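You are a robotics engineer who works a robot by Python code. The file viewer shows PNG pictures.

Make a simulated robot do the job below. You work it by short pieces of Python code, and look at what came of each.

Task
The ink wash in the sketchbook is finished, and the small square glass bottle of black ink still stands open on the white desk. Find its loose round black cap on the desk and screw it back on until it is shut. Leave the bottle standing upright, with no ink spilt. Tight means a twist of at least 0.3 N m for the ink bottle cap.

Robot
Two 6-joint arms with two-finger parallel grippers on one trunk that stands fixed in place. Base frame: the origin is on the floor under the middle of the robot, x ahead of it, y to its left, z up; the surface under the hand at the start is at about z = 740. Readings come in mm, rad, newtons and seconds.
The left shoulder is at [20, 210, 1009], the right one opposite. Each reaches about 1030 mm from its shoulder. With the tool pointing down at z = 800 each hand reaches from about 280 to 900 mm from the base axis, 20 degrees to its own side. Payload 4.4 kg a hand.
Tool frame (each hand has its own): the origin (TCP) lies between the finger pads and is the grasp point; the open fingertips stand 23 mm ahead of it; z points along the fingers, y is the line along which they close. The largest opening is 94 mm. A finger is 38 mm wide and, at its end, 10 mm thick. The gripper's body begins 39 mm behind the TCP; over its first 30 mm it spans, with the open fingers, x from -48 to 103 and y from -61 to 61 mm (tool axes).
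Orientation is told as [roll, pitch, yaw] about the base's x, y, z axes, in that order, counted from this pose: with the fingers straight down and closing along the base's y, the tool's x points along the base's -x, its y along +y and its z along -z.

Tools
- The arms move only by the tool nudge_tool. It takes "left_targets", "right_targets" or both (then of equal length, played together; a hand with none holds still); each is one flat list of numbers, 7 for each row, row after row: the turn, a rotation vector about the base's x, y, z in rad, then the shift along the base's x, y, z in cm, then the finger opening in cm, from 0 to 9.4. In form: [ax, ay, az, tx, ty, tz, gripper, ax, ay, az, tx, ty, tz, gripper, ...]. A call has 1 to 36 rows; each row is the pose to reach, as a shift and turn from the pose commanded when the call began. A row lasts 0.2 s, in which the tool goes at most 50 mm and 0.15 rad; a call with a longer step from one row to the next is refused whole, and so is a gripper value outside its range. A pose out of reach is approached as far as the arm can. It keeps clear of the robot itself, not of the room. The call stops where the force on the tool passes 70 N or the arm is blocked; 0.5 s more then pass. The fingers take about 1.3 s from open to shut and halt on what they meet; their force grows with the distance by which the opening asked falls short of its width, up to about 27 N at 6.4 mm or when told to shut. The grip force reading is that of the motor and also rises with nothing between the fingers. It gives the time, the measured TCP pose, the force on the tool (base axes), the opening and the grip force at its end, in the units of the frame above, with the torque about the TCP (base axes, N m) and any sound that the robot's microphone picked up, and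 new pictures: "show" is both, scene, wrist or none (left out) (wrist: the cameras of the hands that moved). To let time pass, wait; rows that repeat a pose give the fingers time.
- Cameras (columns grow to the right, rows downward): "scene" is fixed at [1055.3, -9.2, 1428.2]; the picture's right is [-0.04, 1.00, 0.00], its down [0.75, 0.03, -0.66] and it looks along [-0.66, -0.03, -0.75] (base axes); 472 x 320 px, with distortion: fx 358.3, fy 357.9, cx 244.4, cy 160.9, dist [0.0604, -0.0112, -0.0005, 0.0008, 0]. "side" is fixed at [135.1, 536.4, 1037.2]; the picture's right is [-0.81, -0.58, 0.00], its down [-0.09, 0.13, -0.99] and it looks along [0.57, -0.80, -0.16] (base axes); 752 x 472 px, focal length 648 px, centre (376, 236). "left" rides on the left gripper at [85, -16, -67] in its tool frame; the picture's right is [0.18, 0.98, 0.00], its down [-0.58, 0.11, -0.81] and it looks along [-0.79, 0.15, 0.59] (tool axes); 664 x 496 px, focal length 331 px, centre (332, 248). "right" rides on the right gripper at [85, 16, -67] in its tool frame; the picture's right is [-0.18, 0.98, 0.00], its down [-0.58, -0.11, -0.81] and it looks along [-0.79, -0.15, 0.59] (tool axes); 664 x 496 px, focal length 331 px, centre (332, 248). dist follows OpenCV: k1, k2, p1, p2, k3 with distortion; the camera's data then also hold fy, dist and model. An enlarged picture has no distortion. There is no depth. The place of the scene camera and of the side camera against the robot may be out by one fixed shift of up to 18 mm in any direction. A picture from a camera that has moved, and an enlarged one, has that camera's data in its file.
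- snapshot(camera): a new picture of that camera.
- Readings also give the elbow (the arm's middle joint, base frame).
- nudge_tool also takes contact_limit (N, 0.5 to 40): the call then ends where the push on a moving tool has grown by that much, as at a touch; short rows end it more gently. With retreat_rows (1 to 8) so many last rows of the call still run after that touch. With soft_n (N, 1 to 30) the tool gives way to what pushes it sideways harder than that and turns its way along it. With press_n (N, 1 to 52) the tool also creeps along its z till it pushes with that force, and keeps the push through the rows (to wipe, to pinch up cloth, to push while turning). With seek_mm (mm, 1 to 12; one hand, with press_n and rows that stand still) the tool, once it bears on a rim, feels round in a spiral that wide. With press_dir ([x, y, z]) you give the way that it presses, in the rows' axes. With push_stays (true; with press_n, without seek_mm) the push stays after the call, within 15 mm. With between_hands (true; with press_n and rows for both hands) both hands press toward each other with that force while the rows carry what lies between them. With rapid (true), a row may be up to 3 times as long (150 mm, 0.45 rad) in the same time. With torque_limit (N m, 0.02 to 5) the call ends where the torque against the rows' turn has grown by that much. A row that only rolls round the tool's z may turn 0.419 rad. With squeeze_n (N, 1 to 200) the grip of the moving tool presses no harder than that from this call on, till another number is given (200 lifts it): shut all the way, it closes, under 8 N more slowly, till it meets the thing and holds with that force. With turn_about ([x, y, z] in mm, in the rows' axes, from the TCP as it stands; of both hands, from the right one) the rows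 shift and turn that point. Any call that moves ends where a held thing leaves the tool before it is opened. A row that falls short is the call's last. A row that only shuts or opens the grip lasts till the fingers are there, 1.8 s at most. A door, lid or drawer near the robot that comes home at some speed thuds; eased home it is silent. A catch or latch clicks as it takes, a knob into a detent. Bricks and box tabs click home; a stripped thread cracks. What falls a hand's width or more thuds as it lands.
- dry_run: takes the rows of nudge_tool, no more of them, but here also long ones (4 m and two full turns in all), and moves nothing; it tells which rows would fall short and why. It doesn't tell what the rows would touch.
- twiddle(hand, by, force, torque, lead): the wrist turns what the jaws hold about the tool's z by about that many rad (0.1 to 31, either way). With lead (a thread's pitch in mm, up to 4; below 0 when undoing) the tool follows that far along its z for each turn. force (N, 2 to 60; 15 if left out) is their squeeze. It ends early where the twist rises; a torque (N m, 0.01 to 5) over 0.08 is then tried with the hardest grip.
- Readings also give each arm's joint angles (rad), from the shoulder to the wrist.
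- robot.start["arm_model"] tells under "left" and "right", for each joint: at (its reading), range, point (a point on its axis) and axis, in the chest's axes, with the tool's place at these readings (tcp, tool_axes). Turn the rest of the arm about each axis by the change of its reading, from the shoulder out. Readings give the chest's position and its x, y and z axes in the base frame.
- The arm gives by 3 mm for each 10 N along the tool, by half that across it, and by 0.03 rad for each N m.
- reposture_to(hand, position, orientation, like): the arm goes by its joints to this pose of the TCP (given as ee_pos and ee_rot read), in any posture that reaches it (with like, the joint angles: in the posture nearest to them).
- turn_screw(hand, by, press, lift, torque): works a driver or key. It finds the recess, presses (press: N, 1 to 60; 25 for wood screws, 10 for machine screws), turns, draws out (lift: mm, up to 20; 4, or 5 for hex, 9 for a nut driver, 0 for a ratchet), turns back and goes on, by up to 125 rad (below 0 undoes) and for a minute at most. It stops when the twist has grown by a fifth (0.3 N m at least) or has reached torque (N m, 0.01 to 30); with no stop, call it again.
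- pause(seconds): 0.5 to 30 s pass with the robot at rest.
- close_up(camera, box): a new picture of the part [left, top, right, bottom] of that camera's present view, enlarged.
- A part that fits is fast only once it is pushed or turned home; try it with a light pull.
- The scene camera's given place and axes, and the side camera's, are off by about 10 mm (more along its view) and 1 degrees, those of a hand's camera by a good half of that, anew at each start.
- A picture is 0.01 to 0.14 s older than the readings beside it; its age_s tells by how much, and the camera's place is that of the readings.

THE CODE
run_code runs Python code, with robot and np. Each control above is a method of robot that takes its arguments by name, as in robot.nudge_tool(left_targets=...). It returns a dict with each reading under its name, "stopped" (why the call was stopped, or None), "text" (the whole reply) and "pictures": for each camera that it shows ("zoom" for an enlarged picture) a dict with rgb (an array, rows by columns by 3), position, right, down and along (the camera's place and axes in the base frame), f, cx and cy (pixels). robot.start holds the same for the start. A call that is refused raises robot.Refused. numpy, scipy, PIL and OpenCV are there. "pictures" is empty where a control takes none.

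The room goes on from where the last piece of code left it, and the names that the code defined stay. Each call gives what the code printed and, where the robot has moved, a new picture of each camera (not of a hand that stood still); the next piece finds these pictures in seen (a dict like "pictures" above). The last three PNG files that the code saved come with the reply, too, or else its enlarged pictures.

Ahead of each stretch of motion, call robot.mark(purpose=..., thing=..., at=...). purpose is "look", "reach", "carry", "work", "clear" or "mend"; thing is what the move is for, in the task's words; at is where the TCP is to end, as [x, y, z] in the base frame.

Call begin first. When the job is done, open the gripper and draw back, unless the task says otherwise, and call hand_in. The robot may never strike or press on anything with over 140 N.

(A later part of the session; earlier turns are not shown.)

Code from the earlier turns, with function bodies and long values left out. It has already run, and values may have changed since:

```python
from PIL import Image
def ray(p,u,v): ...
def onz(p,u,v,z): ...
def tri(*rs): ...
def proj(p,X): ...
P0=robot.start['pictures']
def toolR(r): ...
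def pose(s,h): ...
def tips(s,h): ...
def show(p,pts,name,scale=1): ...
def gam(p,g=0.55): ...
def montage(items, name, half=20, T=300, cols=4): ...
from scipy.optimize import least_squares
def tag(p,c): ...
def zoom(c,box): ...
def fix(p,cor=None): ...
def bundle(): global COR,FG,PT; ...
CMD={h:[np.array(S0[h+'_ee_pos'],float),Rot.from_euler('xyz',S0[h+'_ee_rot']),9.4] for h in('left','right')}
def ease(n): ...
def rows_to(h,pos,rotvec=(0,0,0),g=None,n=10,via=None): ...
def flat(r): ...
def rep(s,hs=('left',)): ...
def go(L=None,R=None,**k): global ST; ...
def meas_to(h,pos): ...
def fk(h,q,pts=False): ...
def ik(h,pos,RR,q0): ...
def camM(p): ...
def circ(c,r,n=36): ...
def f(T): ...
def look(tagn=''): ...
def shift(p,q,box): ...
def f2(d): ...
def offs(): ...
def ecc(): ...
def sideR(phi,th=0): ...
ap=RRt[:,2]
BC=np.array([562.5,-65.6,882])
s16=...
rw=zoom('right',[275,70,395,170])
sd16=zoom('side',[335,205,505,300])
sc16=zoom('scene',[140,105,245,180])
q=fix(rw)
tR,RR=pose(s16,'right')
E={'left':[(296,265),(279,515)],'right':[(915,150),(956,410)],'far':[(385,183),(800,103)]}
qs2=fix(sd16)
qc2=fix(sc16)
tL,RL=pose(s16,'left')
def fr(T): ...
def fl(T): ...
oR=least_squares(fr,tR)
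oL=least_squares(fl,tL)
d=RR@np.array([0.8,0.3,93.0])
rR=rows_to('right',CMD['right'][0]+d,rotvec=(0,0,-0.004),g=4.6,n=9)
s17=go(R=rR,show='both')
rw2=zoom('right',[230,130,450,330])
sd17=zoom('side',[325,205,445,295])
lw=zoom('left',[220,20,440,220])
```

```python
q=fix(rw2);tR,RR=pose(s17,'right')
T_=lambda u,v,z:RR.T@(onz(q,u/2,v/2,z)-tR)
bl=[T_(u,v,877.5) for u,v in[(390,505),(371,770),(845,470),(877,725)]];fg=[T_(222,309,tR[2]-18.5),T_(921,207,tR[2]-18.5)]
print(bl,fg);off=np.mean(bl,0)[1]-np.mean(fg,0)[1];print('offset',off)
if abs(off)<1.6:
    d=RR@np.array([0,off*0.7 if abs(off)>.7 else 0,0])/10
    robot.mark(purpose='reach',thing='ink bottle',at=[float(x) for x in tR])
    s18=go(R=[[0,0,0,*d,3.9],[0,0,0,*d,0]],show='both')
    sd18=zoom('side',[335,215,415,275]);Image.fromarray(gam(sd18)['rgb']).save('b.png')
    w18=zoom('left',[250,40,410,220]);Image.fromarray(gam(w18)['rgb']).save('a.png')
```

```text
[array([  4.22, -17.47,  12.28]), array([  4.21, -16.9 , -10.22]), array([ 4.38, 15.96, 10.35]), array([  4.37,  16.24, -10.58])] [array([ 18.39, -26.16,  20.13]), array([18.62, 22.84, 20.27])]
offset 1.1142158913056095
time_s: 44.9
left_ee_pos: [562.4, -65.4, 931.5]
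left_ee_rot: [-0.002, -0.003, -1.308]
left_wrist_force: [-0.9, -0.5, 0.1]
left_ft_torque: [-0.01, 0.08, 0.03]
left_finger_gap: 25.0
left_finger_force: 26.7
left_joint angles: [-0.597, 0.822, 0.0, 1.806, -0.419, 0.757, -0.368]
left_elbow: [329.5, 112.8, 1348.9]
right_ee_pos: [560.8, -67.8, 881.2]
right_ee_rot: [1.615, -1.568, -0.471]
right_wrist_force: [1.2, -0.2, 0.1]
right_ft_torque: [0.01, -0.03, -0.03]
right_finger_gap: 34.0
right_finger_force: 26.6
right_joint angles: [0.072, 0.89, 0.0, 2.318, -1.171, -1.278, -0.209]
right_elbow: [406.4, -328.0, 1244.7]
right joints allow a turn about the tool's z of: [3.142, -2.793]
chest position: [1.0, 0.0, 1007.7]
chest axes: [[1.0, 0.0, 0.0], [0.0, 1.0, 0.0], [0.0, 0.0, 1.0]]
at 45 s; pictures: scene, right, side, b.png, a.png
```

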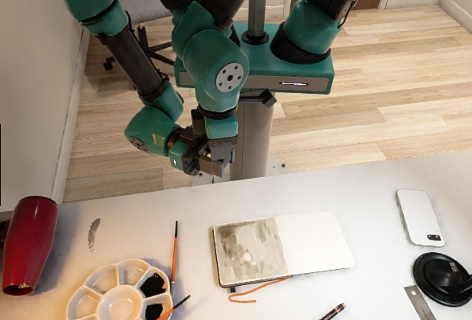

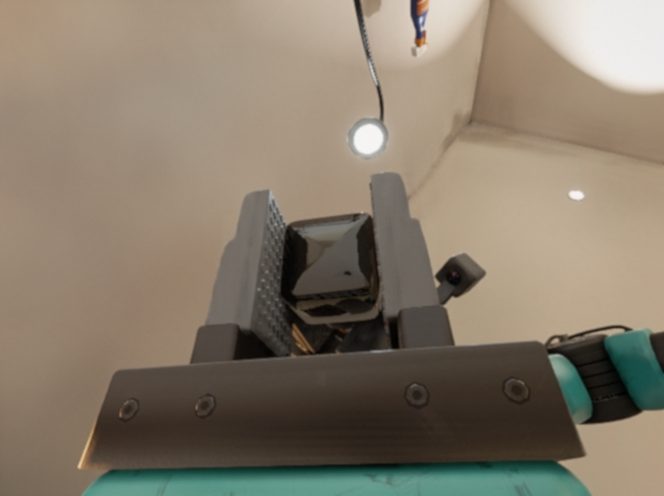

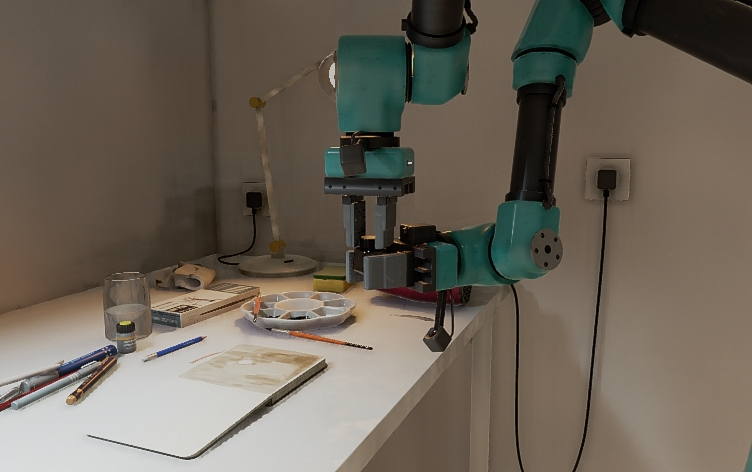

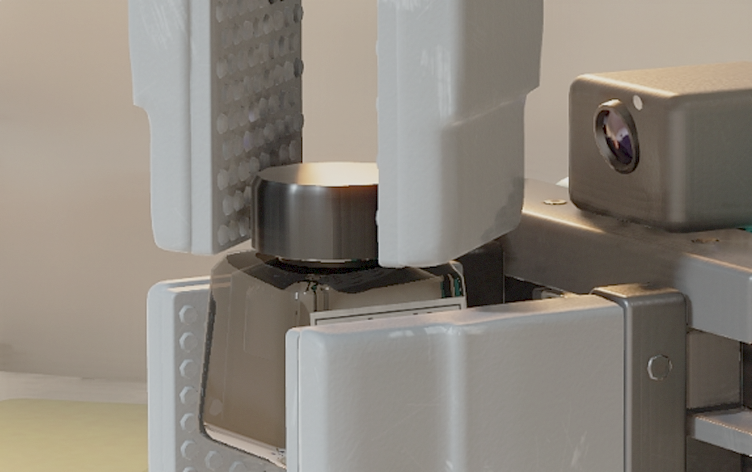

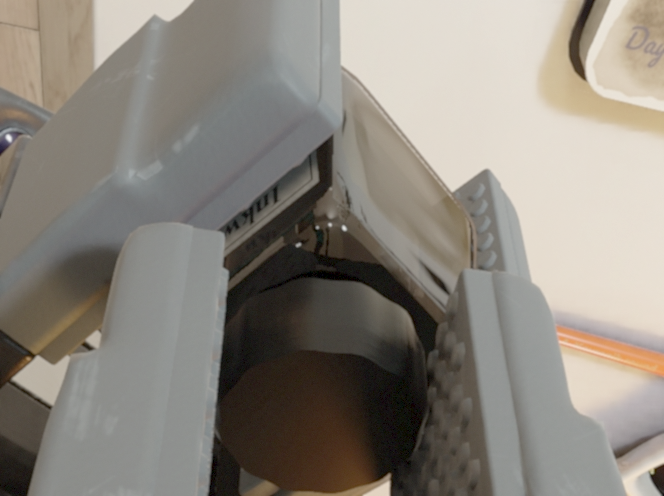

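```python
robot.mark(purpose='work',thing='ink bottle cap',at=[562.4,-65.4,931.5])
r=[[0,0,-0.025*k,0,0,0,0] for k in range(1,10)]
s19=go(L=r,torque_limit=0.45,show='both')
sd19=zoom('side',[335,215,415,275]);Image.fromarray(gam(sd19)['rgb']).save('b.png')
w19=zoom('left',[250,40,410,220]);Image.fromarray(gam(w19)['rgb']).save('a.png')
```

```text
time_s: 49.7
left_ee_pos: [563.0, -67.0, 932.5]
left_ee_rot: [0.001, -0.005, -1.516]
left_wrist_force: [0.0, 1.8, -1.1]
left_ft_torque: [-0.01, 0.02, 0.48]
left_finger_gap: 25.0
left_finger_force: 26.7
left_joint angles: [-0.6, 0.824, 0.0, 1.805, -0.419, 0.757, -0.576]
left_elbow: [327.0, 111.6, 1348.7]
right_ee_pos: [561.4, -68.7, 881.7]
right_ee_rot: [2.479, -1.565, -1.342]
right_wrist_force: [-0.7, -1.6, -0.5]
right_ft_torque: [0.1, -0.02, -0.5]
right_finger_gap: 34.0
right_finger_force: 27.3
right_joint angles: [0.073, 0.888, 0.0, 2.321, -1.164, -1.285, -0.215]
right_elbow: [406.4, -328.0, 1244.7]
left joints allow a turn about the tool's z of: [2.269, -3.491]
chest position: [1.0, 0.0, 1007.7]
chest axes: [[1.0, 0.0, 0.0], [0.0, 1.0, 0.0], [0.0, 0.0, 1.0]]
at 50 s; pictures: scene, right, left, side, b.png, a.png
```

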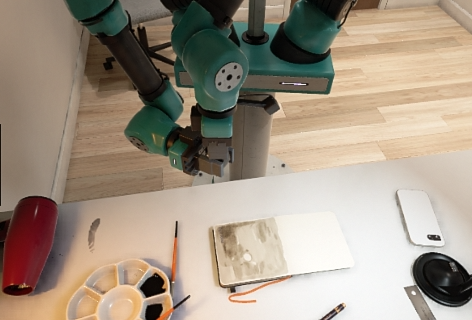

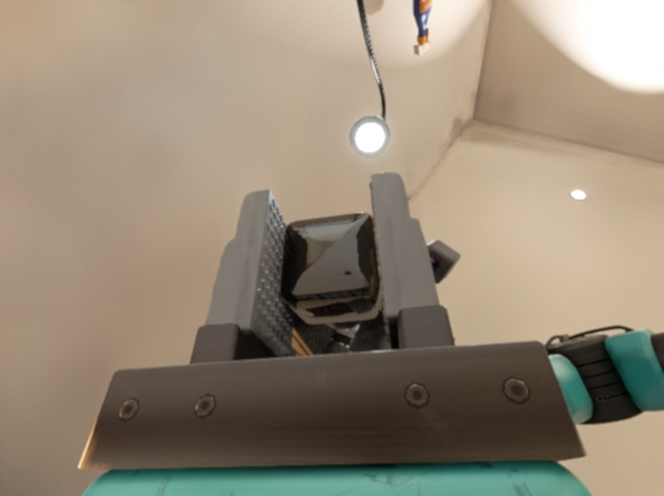

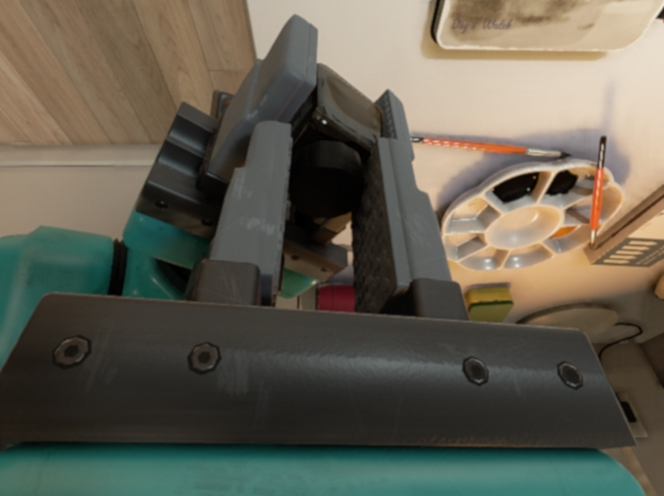

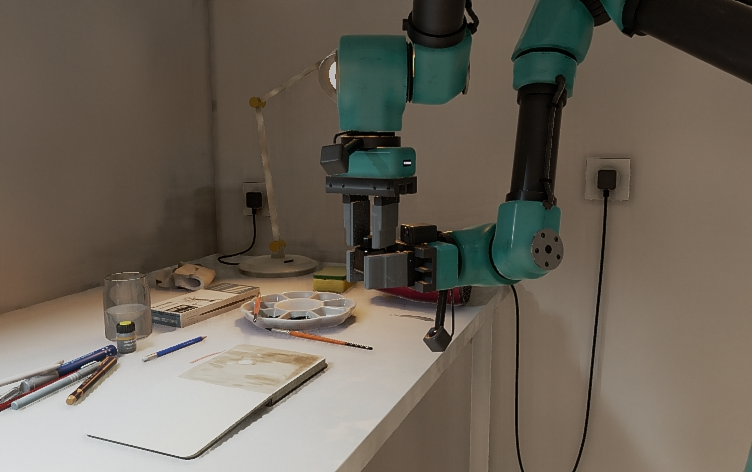

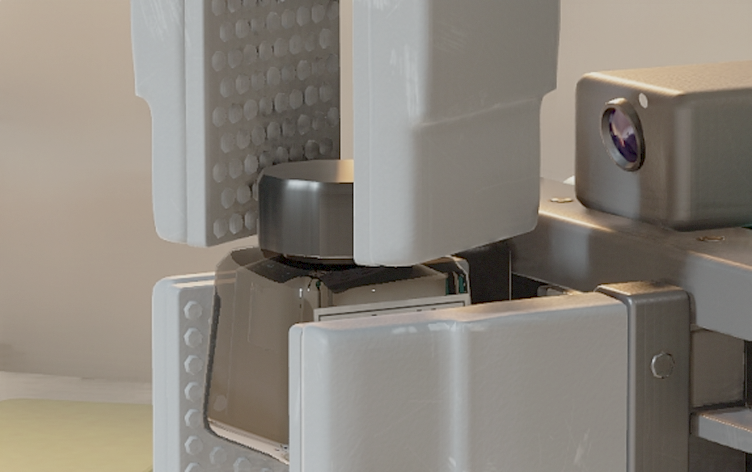

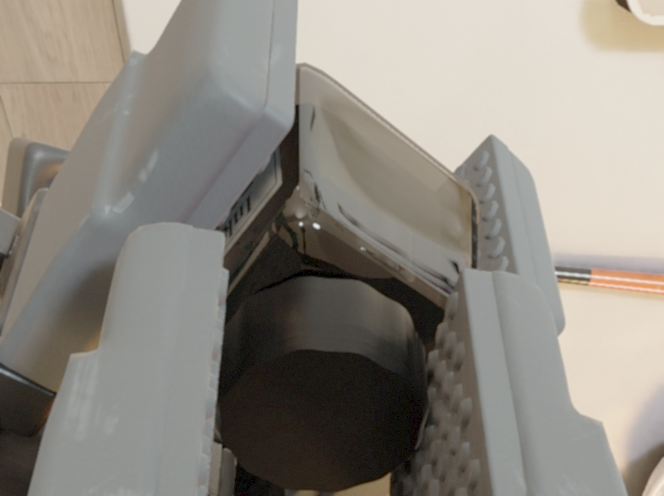

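```python
p0=CMD['right'][0];endR=p0-150*ap+np.array([10,-40,15])
rR=rows_to('right',endR,g=7.0,n=10,via=[p0-90*ap]);rR[:,6]=7.0
rR=np.vstack([[0,0,0,0,0,0,4.8],rR])
print(robot.dry_run(right_targets=flat(rR))['text'])
robot.mark(purpose='clear',thing='ink bottle',at=[float(x) for x in endR])
s20=go(R=rR)
if not s20['stopped'] and s20['left_finger_gap']>23:
    robot.mark(purpose='carry',thing='ink bottle',at=[562.3,-66.3,794.5])
    rL=rows_to('left',meas_to('left',[562.3,-66.3,800]),rotvec=(0,0,0.19),n=11)
    s21=go(L=rL,show='both');w21,sd21=look()
```

```text
every row is in reach
time_s: 53.3
left_ee_pos: [563.0, -67.2, 932.4]
left_ee_rot: [0.0, -0.007, -1.531]
left_wrist_force: [0.6, -0.2, -0.9]
left_ft_torque: [0.0, -0.03, -0.01]
left_finger_gap: 25.0
left_finger_force: 27.1
left_joint angles: [-0.6, 0.824, 0.0, 1.805, -0.419, 0.757, -0.59]
left_elbow: [327.0, 111.6, 1348.7]
right_ee_pos: [508.2, -246.5, 894.9]
right_ee_rot: [2.039, -1.569, -0.891]
right_wrist_force: [-0.2, 0.1, 0.2]
right_ft_torque: [0.01, 0.01, 0.0]
right_finger_gap: 69.5
right_finger_force: 0.0
right_joint angles: [0.506, 0.721, 0.0, 2.361, -1.648, -1.258, -0.086]
right_elbow: [315.4, -474.9, 1256.0]
right joints allow a turn about the tool's z of: [2.967, -2.793]
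chest position: [1.0, -0.1, 1007.7]
chest axes: [[1.0, 0.0, 0.0], [0.0, 1.0, 0.0001], [0.0, -0.0001, 1.0]]
time_s: 56.0
left_ee_pos: [563.9, -64.2, 799.8]
left_ee_rot: [-0.005, -0.005, -1.346]
left_wrist_force: [-0.1, 0.2, -1.1]
left_ft_torque: [0.0, 0.02, -0.03]
left_finger_gap: 25.0
left_finger_force: 27.0
left_joint angles: [-0.52, 1.014, 0.0, 1.862, -0.616, 0.529, -0.248]
left_elbow: [384.2, 88.5, 1279.0]
right_ee_pos: [508.1, -244.0, 894.4]
right_ee_rot: [2.124, -1.568, -0.975]
right_wrist_force: [0.8, 0.0, -0.4]
right_ft_torque: [0.01, 0.0, -0.02]
right_finger_gap: 69.5
right_finger_force: 0.1
right_joint angles: [0.504, 0.723, 0.0, 2.361, -1.646, -1.258, -0.087]
right_elbow: [316.9, -473.8, 1255.3]
left joints allow a turn about the tool's z of: [2.793, -3.142]
chest position: [1.0, 0.0, 1007.7]
chest axes: [[1.0, 0.0, 0.0], [0.0, 1.0, 0.0], [0.0, 0.0, 1.0]]
at 56 s; pictures: scene, right, left, side, a.png, b.png
```

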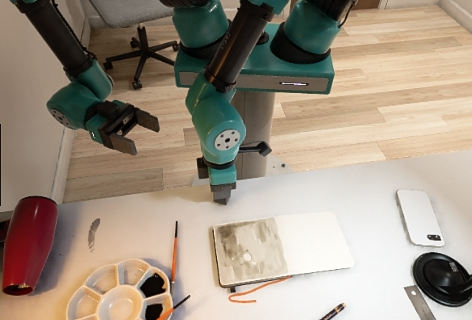

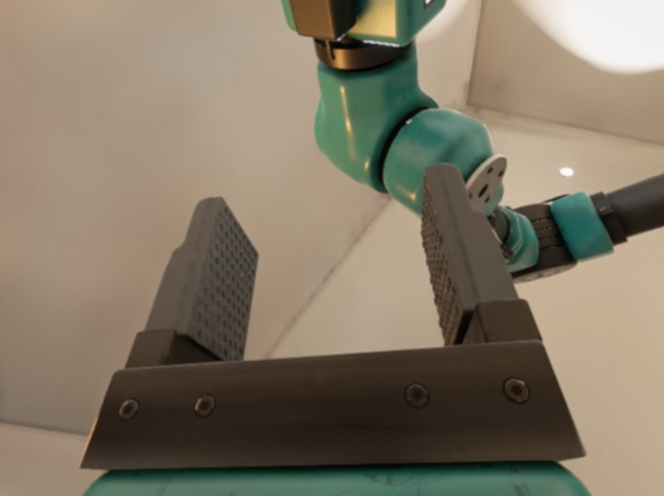

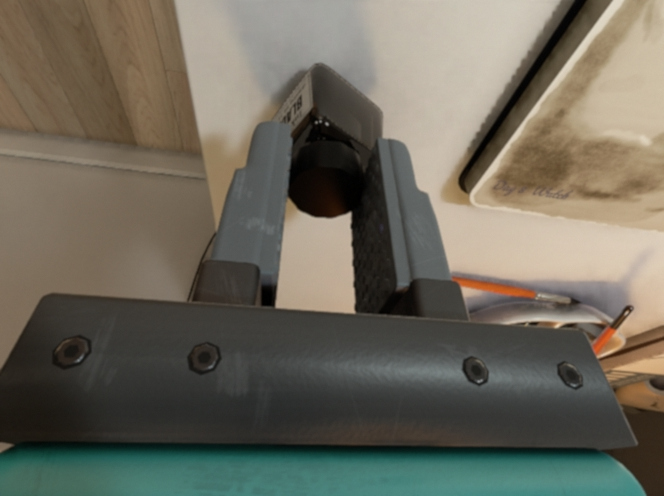

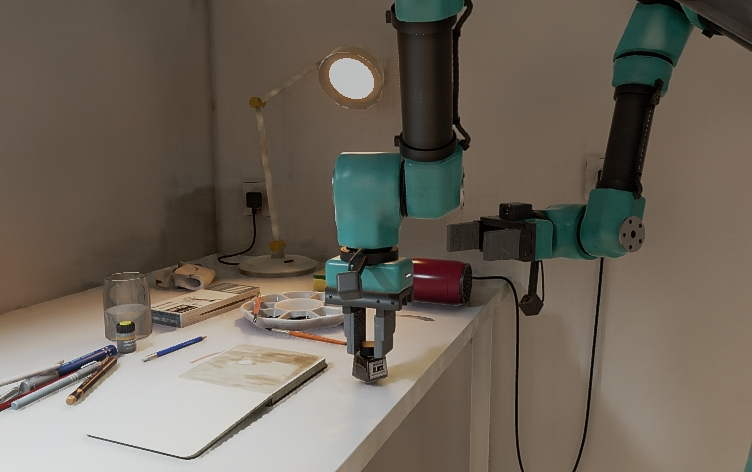

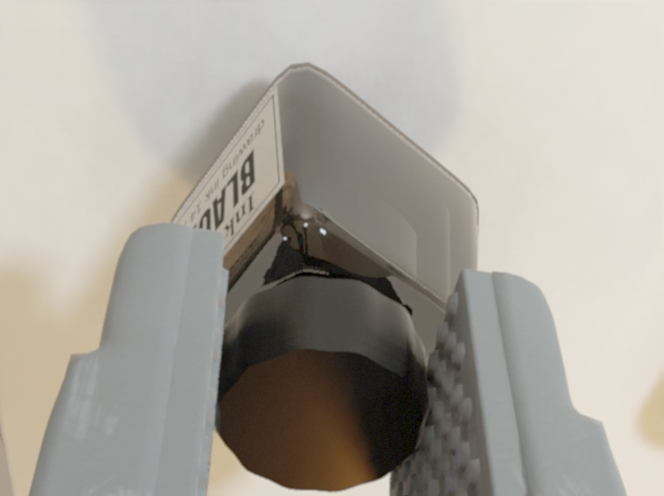

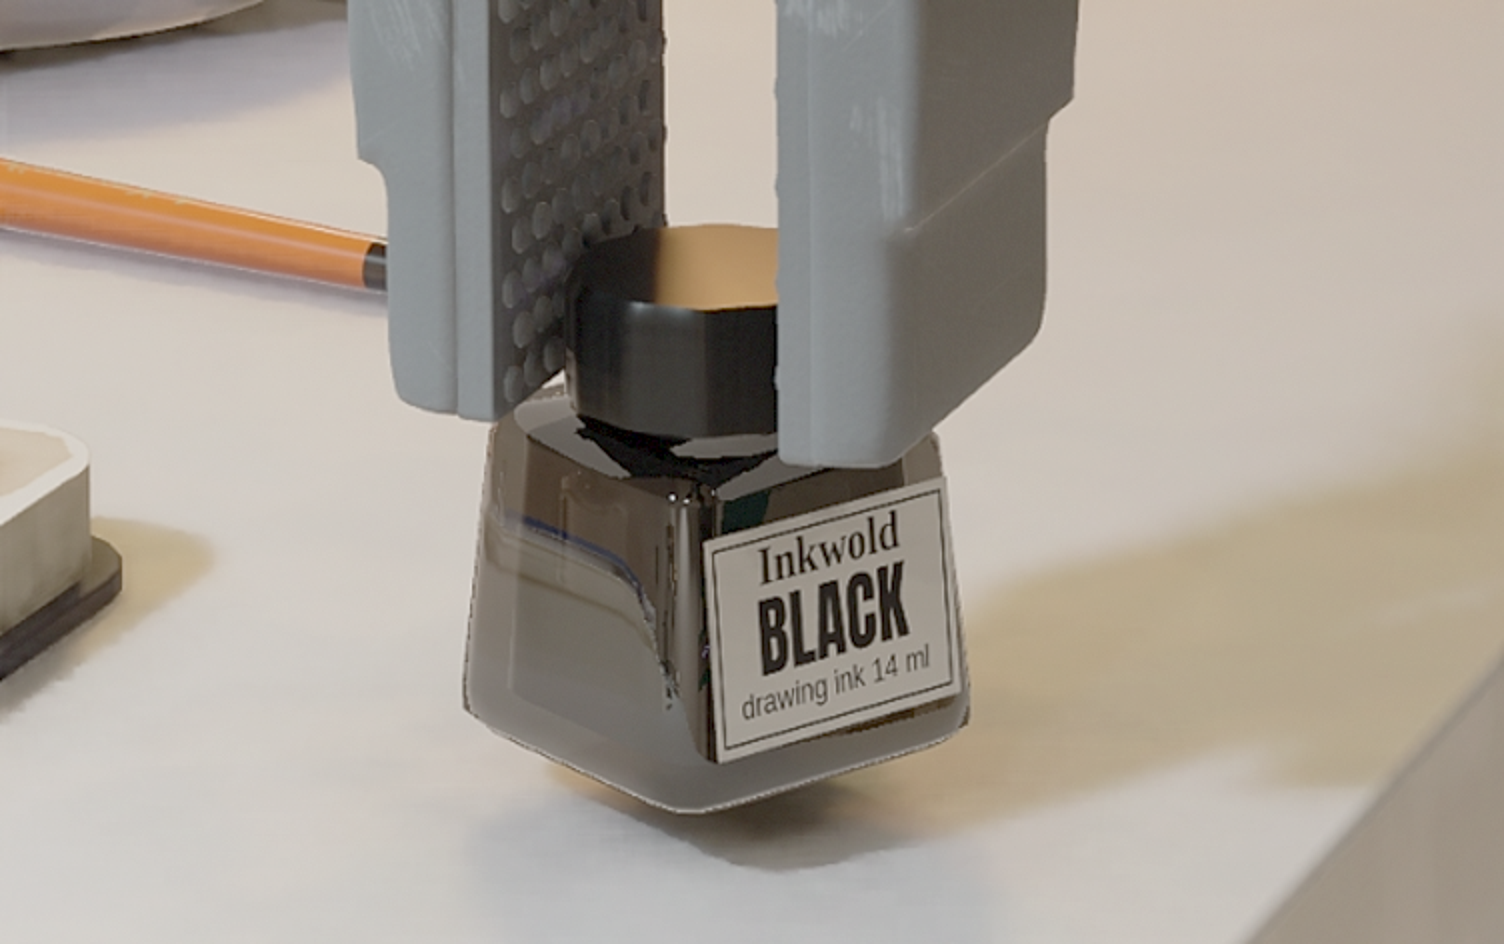

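```python
robot.mark(purpose='carry',thing='ink bottle',at=[563.5,-64.8,794.5])
s22=go(L=[[0,0,0,0,0,-0.15*k,0] for k in range(1,8)],contact_limit=3)
if s22['stopped'] and s22['left_ee_pos'][2]<796.5:
    p0=CMD['left'][0];endL=p0+np.array([-25,150,170])
    robot.mark(purpose='clear',thing='ink bottle',at=[float(x) for x in endL])
    rL=rows_to('left',endL,n=12,via=[p0+[0,0,130]]);rL[:,6]=7.0
    s23=go(L=np.vstack([[0,0,0,0,0,0,4.2],rL]),show='both')
    a=zoom('side',[340,335,410,395]);b=zoom('scene',[196,175,246,215])
    Image.fromarray(gam(a,.7)['rgb']).save('a.png');Image.fromarray(b['rgb']).save('b.png')
    Image.fromarray(np.vstack([P0['side']['rgb'][230:],s23['pictures']['side']['rgb'][230:]])).save('c.png')
```

```text
time_s: 58.3
left_ee_pos: [562.9, -63.4, 794.5]
left_ee_rot: [-0.005, -0.005, -1.347]
left_wrist_force: [0.1, 0.0, 0.0]
left_ft_torque: [-0.01, 0.02, 0.0]
left_finger_gap: 25.0
left_finger_force: 27.1
left_joint angles: [-0.517, 1.021, 0.0, 1.868, -0.63, 0.518, -0.236]
left_elbow: [383.3, 84.0, 1278.2]
right_ee_pos: [508.1, -244.0, 894.4]
right_ee_rot: [2.132, -1.567, -0.985]
right_wrist_force: [-0.2, 0.4, 0.8]
right_ft_torque: [-0.01, 0.02, 0.02]
right_finger_gap: 69.5
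right_finger_force: 0.1
right_joint angles: [0.504, 0.723, 0.0, 2.361, -1.646, -1.258, -0.087]
right_elbow: [316.9, -473.8, 1255.3]
left joints allow a turn about the tool's z of: [2.793, -3.142]
chest position: [1.0, 0.0, 1007.7]
chest axes: [[1.0, 0.0, 0.0], [0.0, 1.0, 0.0], [0.0, 0.0, 1.0]]
stopped in row 6 (left hand): the force on the tool changed by as much as was asked; the commanded pose now lies on the row's line, as far along as the tool got
time_s: 61.9
left_ee_pos: [537.2, 86.3, 964.7]
left_ee_rot: [-0.003, -0.008, -1.345]
left_wrist_force: [0.4, -0.4, 0.9]
left_ft_torque: [0.02, -0.03, 0.01]
left_finger_gap: 69.6
left_finger_force: 0.0
left_joint angles: [-0.417, 0.581, 0.0, 2.046, -0.482, 0.719, -0.531]
left_elbow: [284.3, 225.0, 1393.6]
right_ee_pos: [508.0, -244.0, 894.4]
right_ee_rot: [2.154, -1.569, -1.005]
right_wrist_force: [0.7, 0.0, -1.0]
right_ft_torque: [0.0, -0.01, 0.02]
right_finger_gap: 69.5
right_finger_force: 0.0
right_joint angles: [0.504, 0.723, 0.0, 2.361, -1.646, -1.258, -0.087]
right_elbow: [316.9, -473.8, 1255.3]
left joints allow a turn about the tool's z of: [2.443, -3.491]
chest position: [1.0, 0.0, 1007.7]
chest axes: [[1.0, -0.0001, 0.0], [0.0001, 1.0, 0.0], [0.0, 0.0, 1.0]]
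Traceback (most recent call last):
  File "code39", line 11, in <module>
    Image.fromarray(np.vstack([P0['side']['rgb'][230:],s23['pictures']['side']['rgb'][230:]])).save('c.png')
                                                       ~~~~~~~~~~~~~~~^^^^^^^^
KeyError: 'side'
at 62 s; pictures: scene, left, side, a.png, b.png
```

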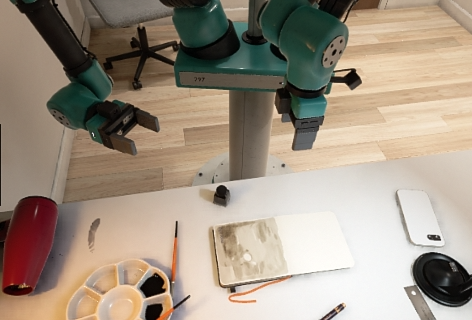

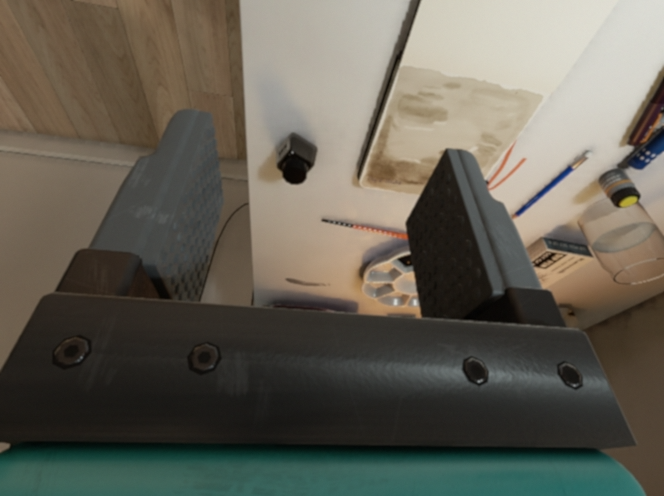

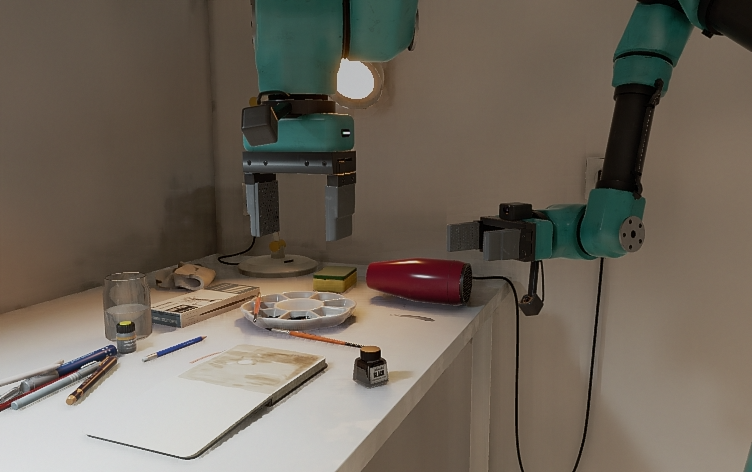

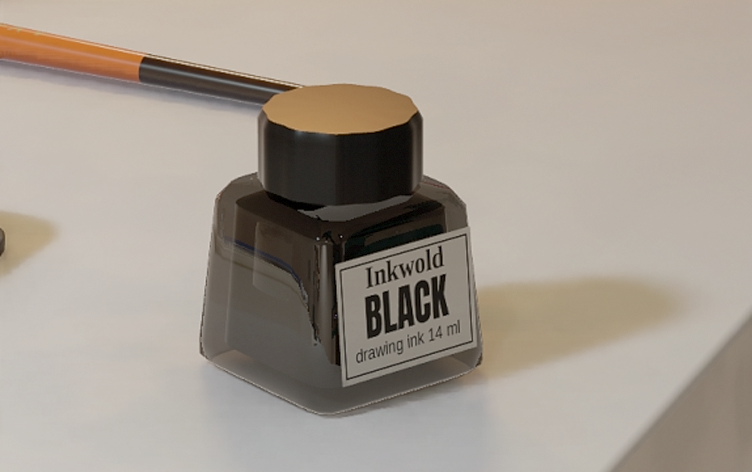

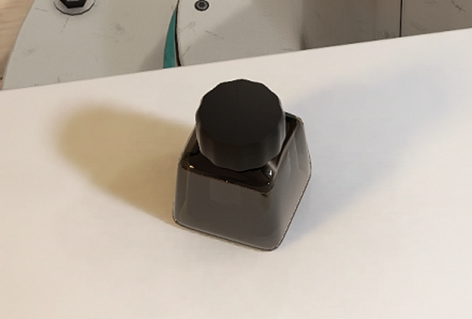

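Request:
hand_in()

```text
Handed in.
```

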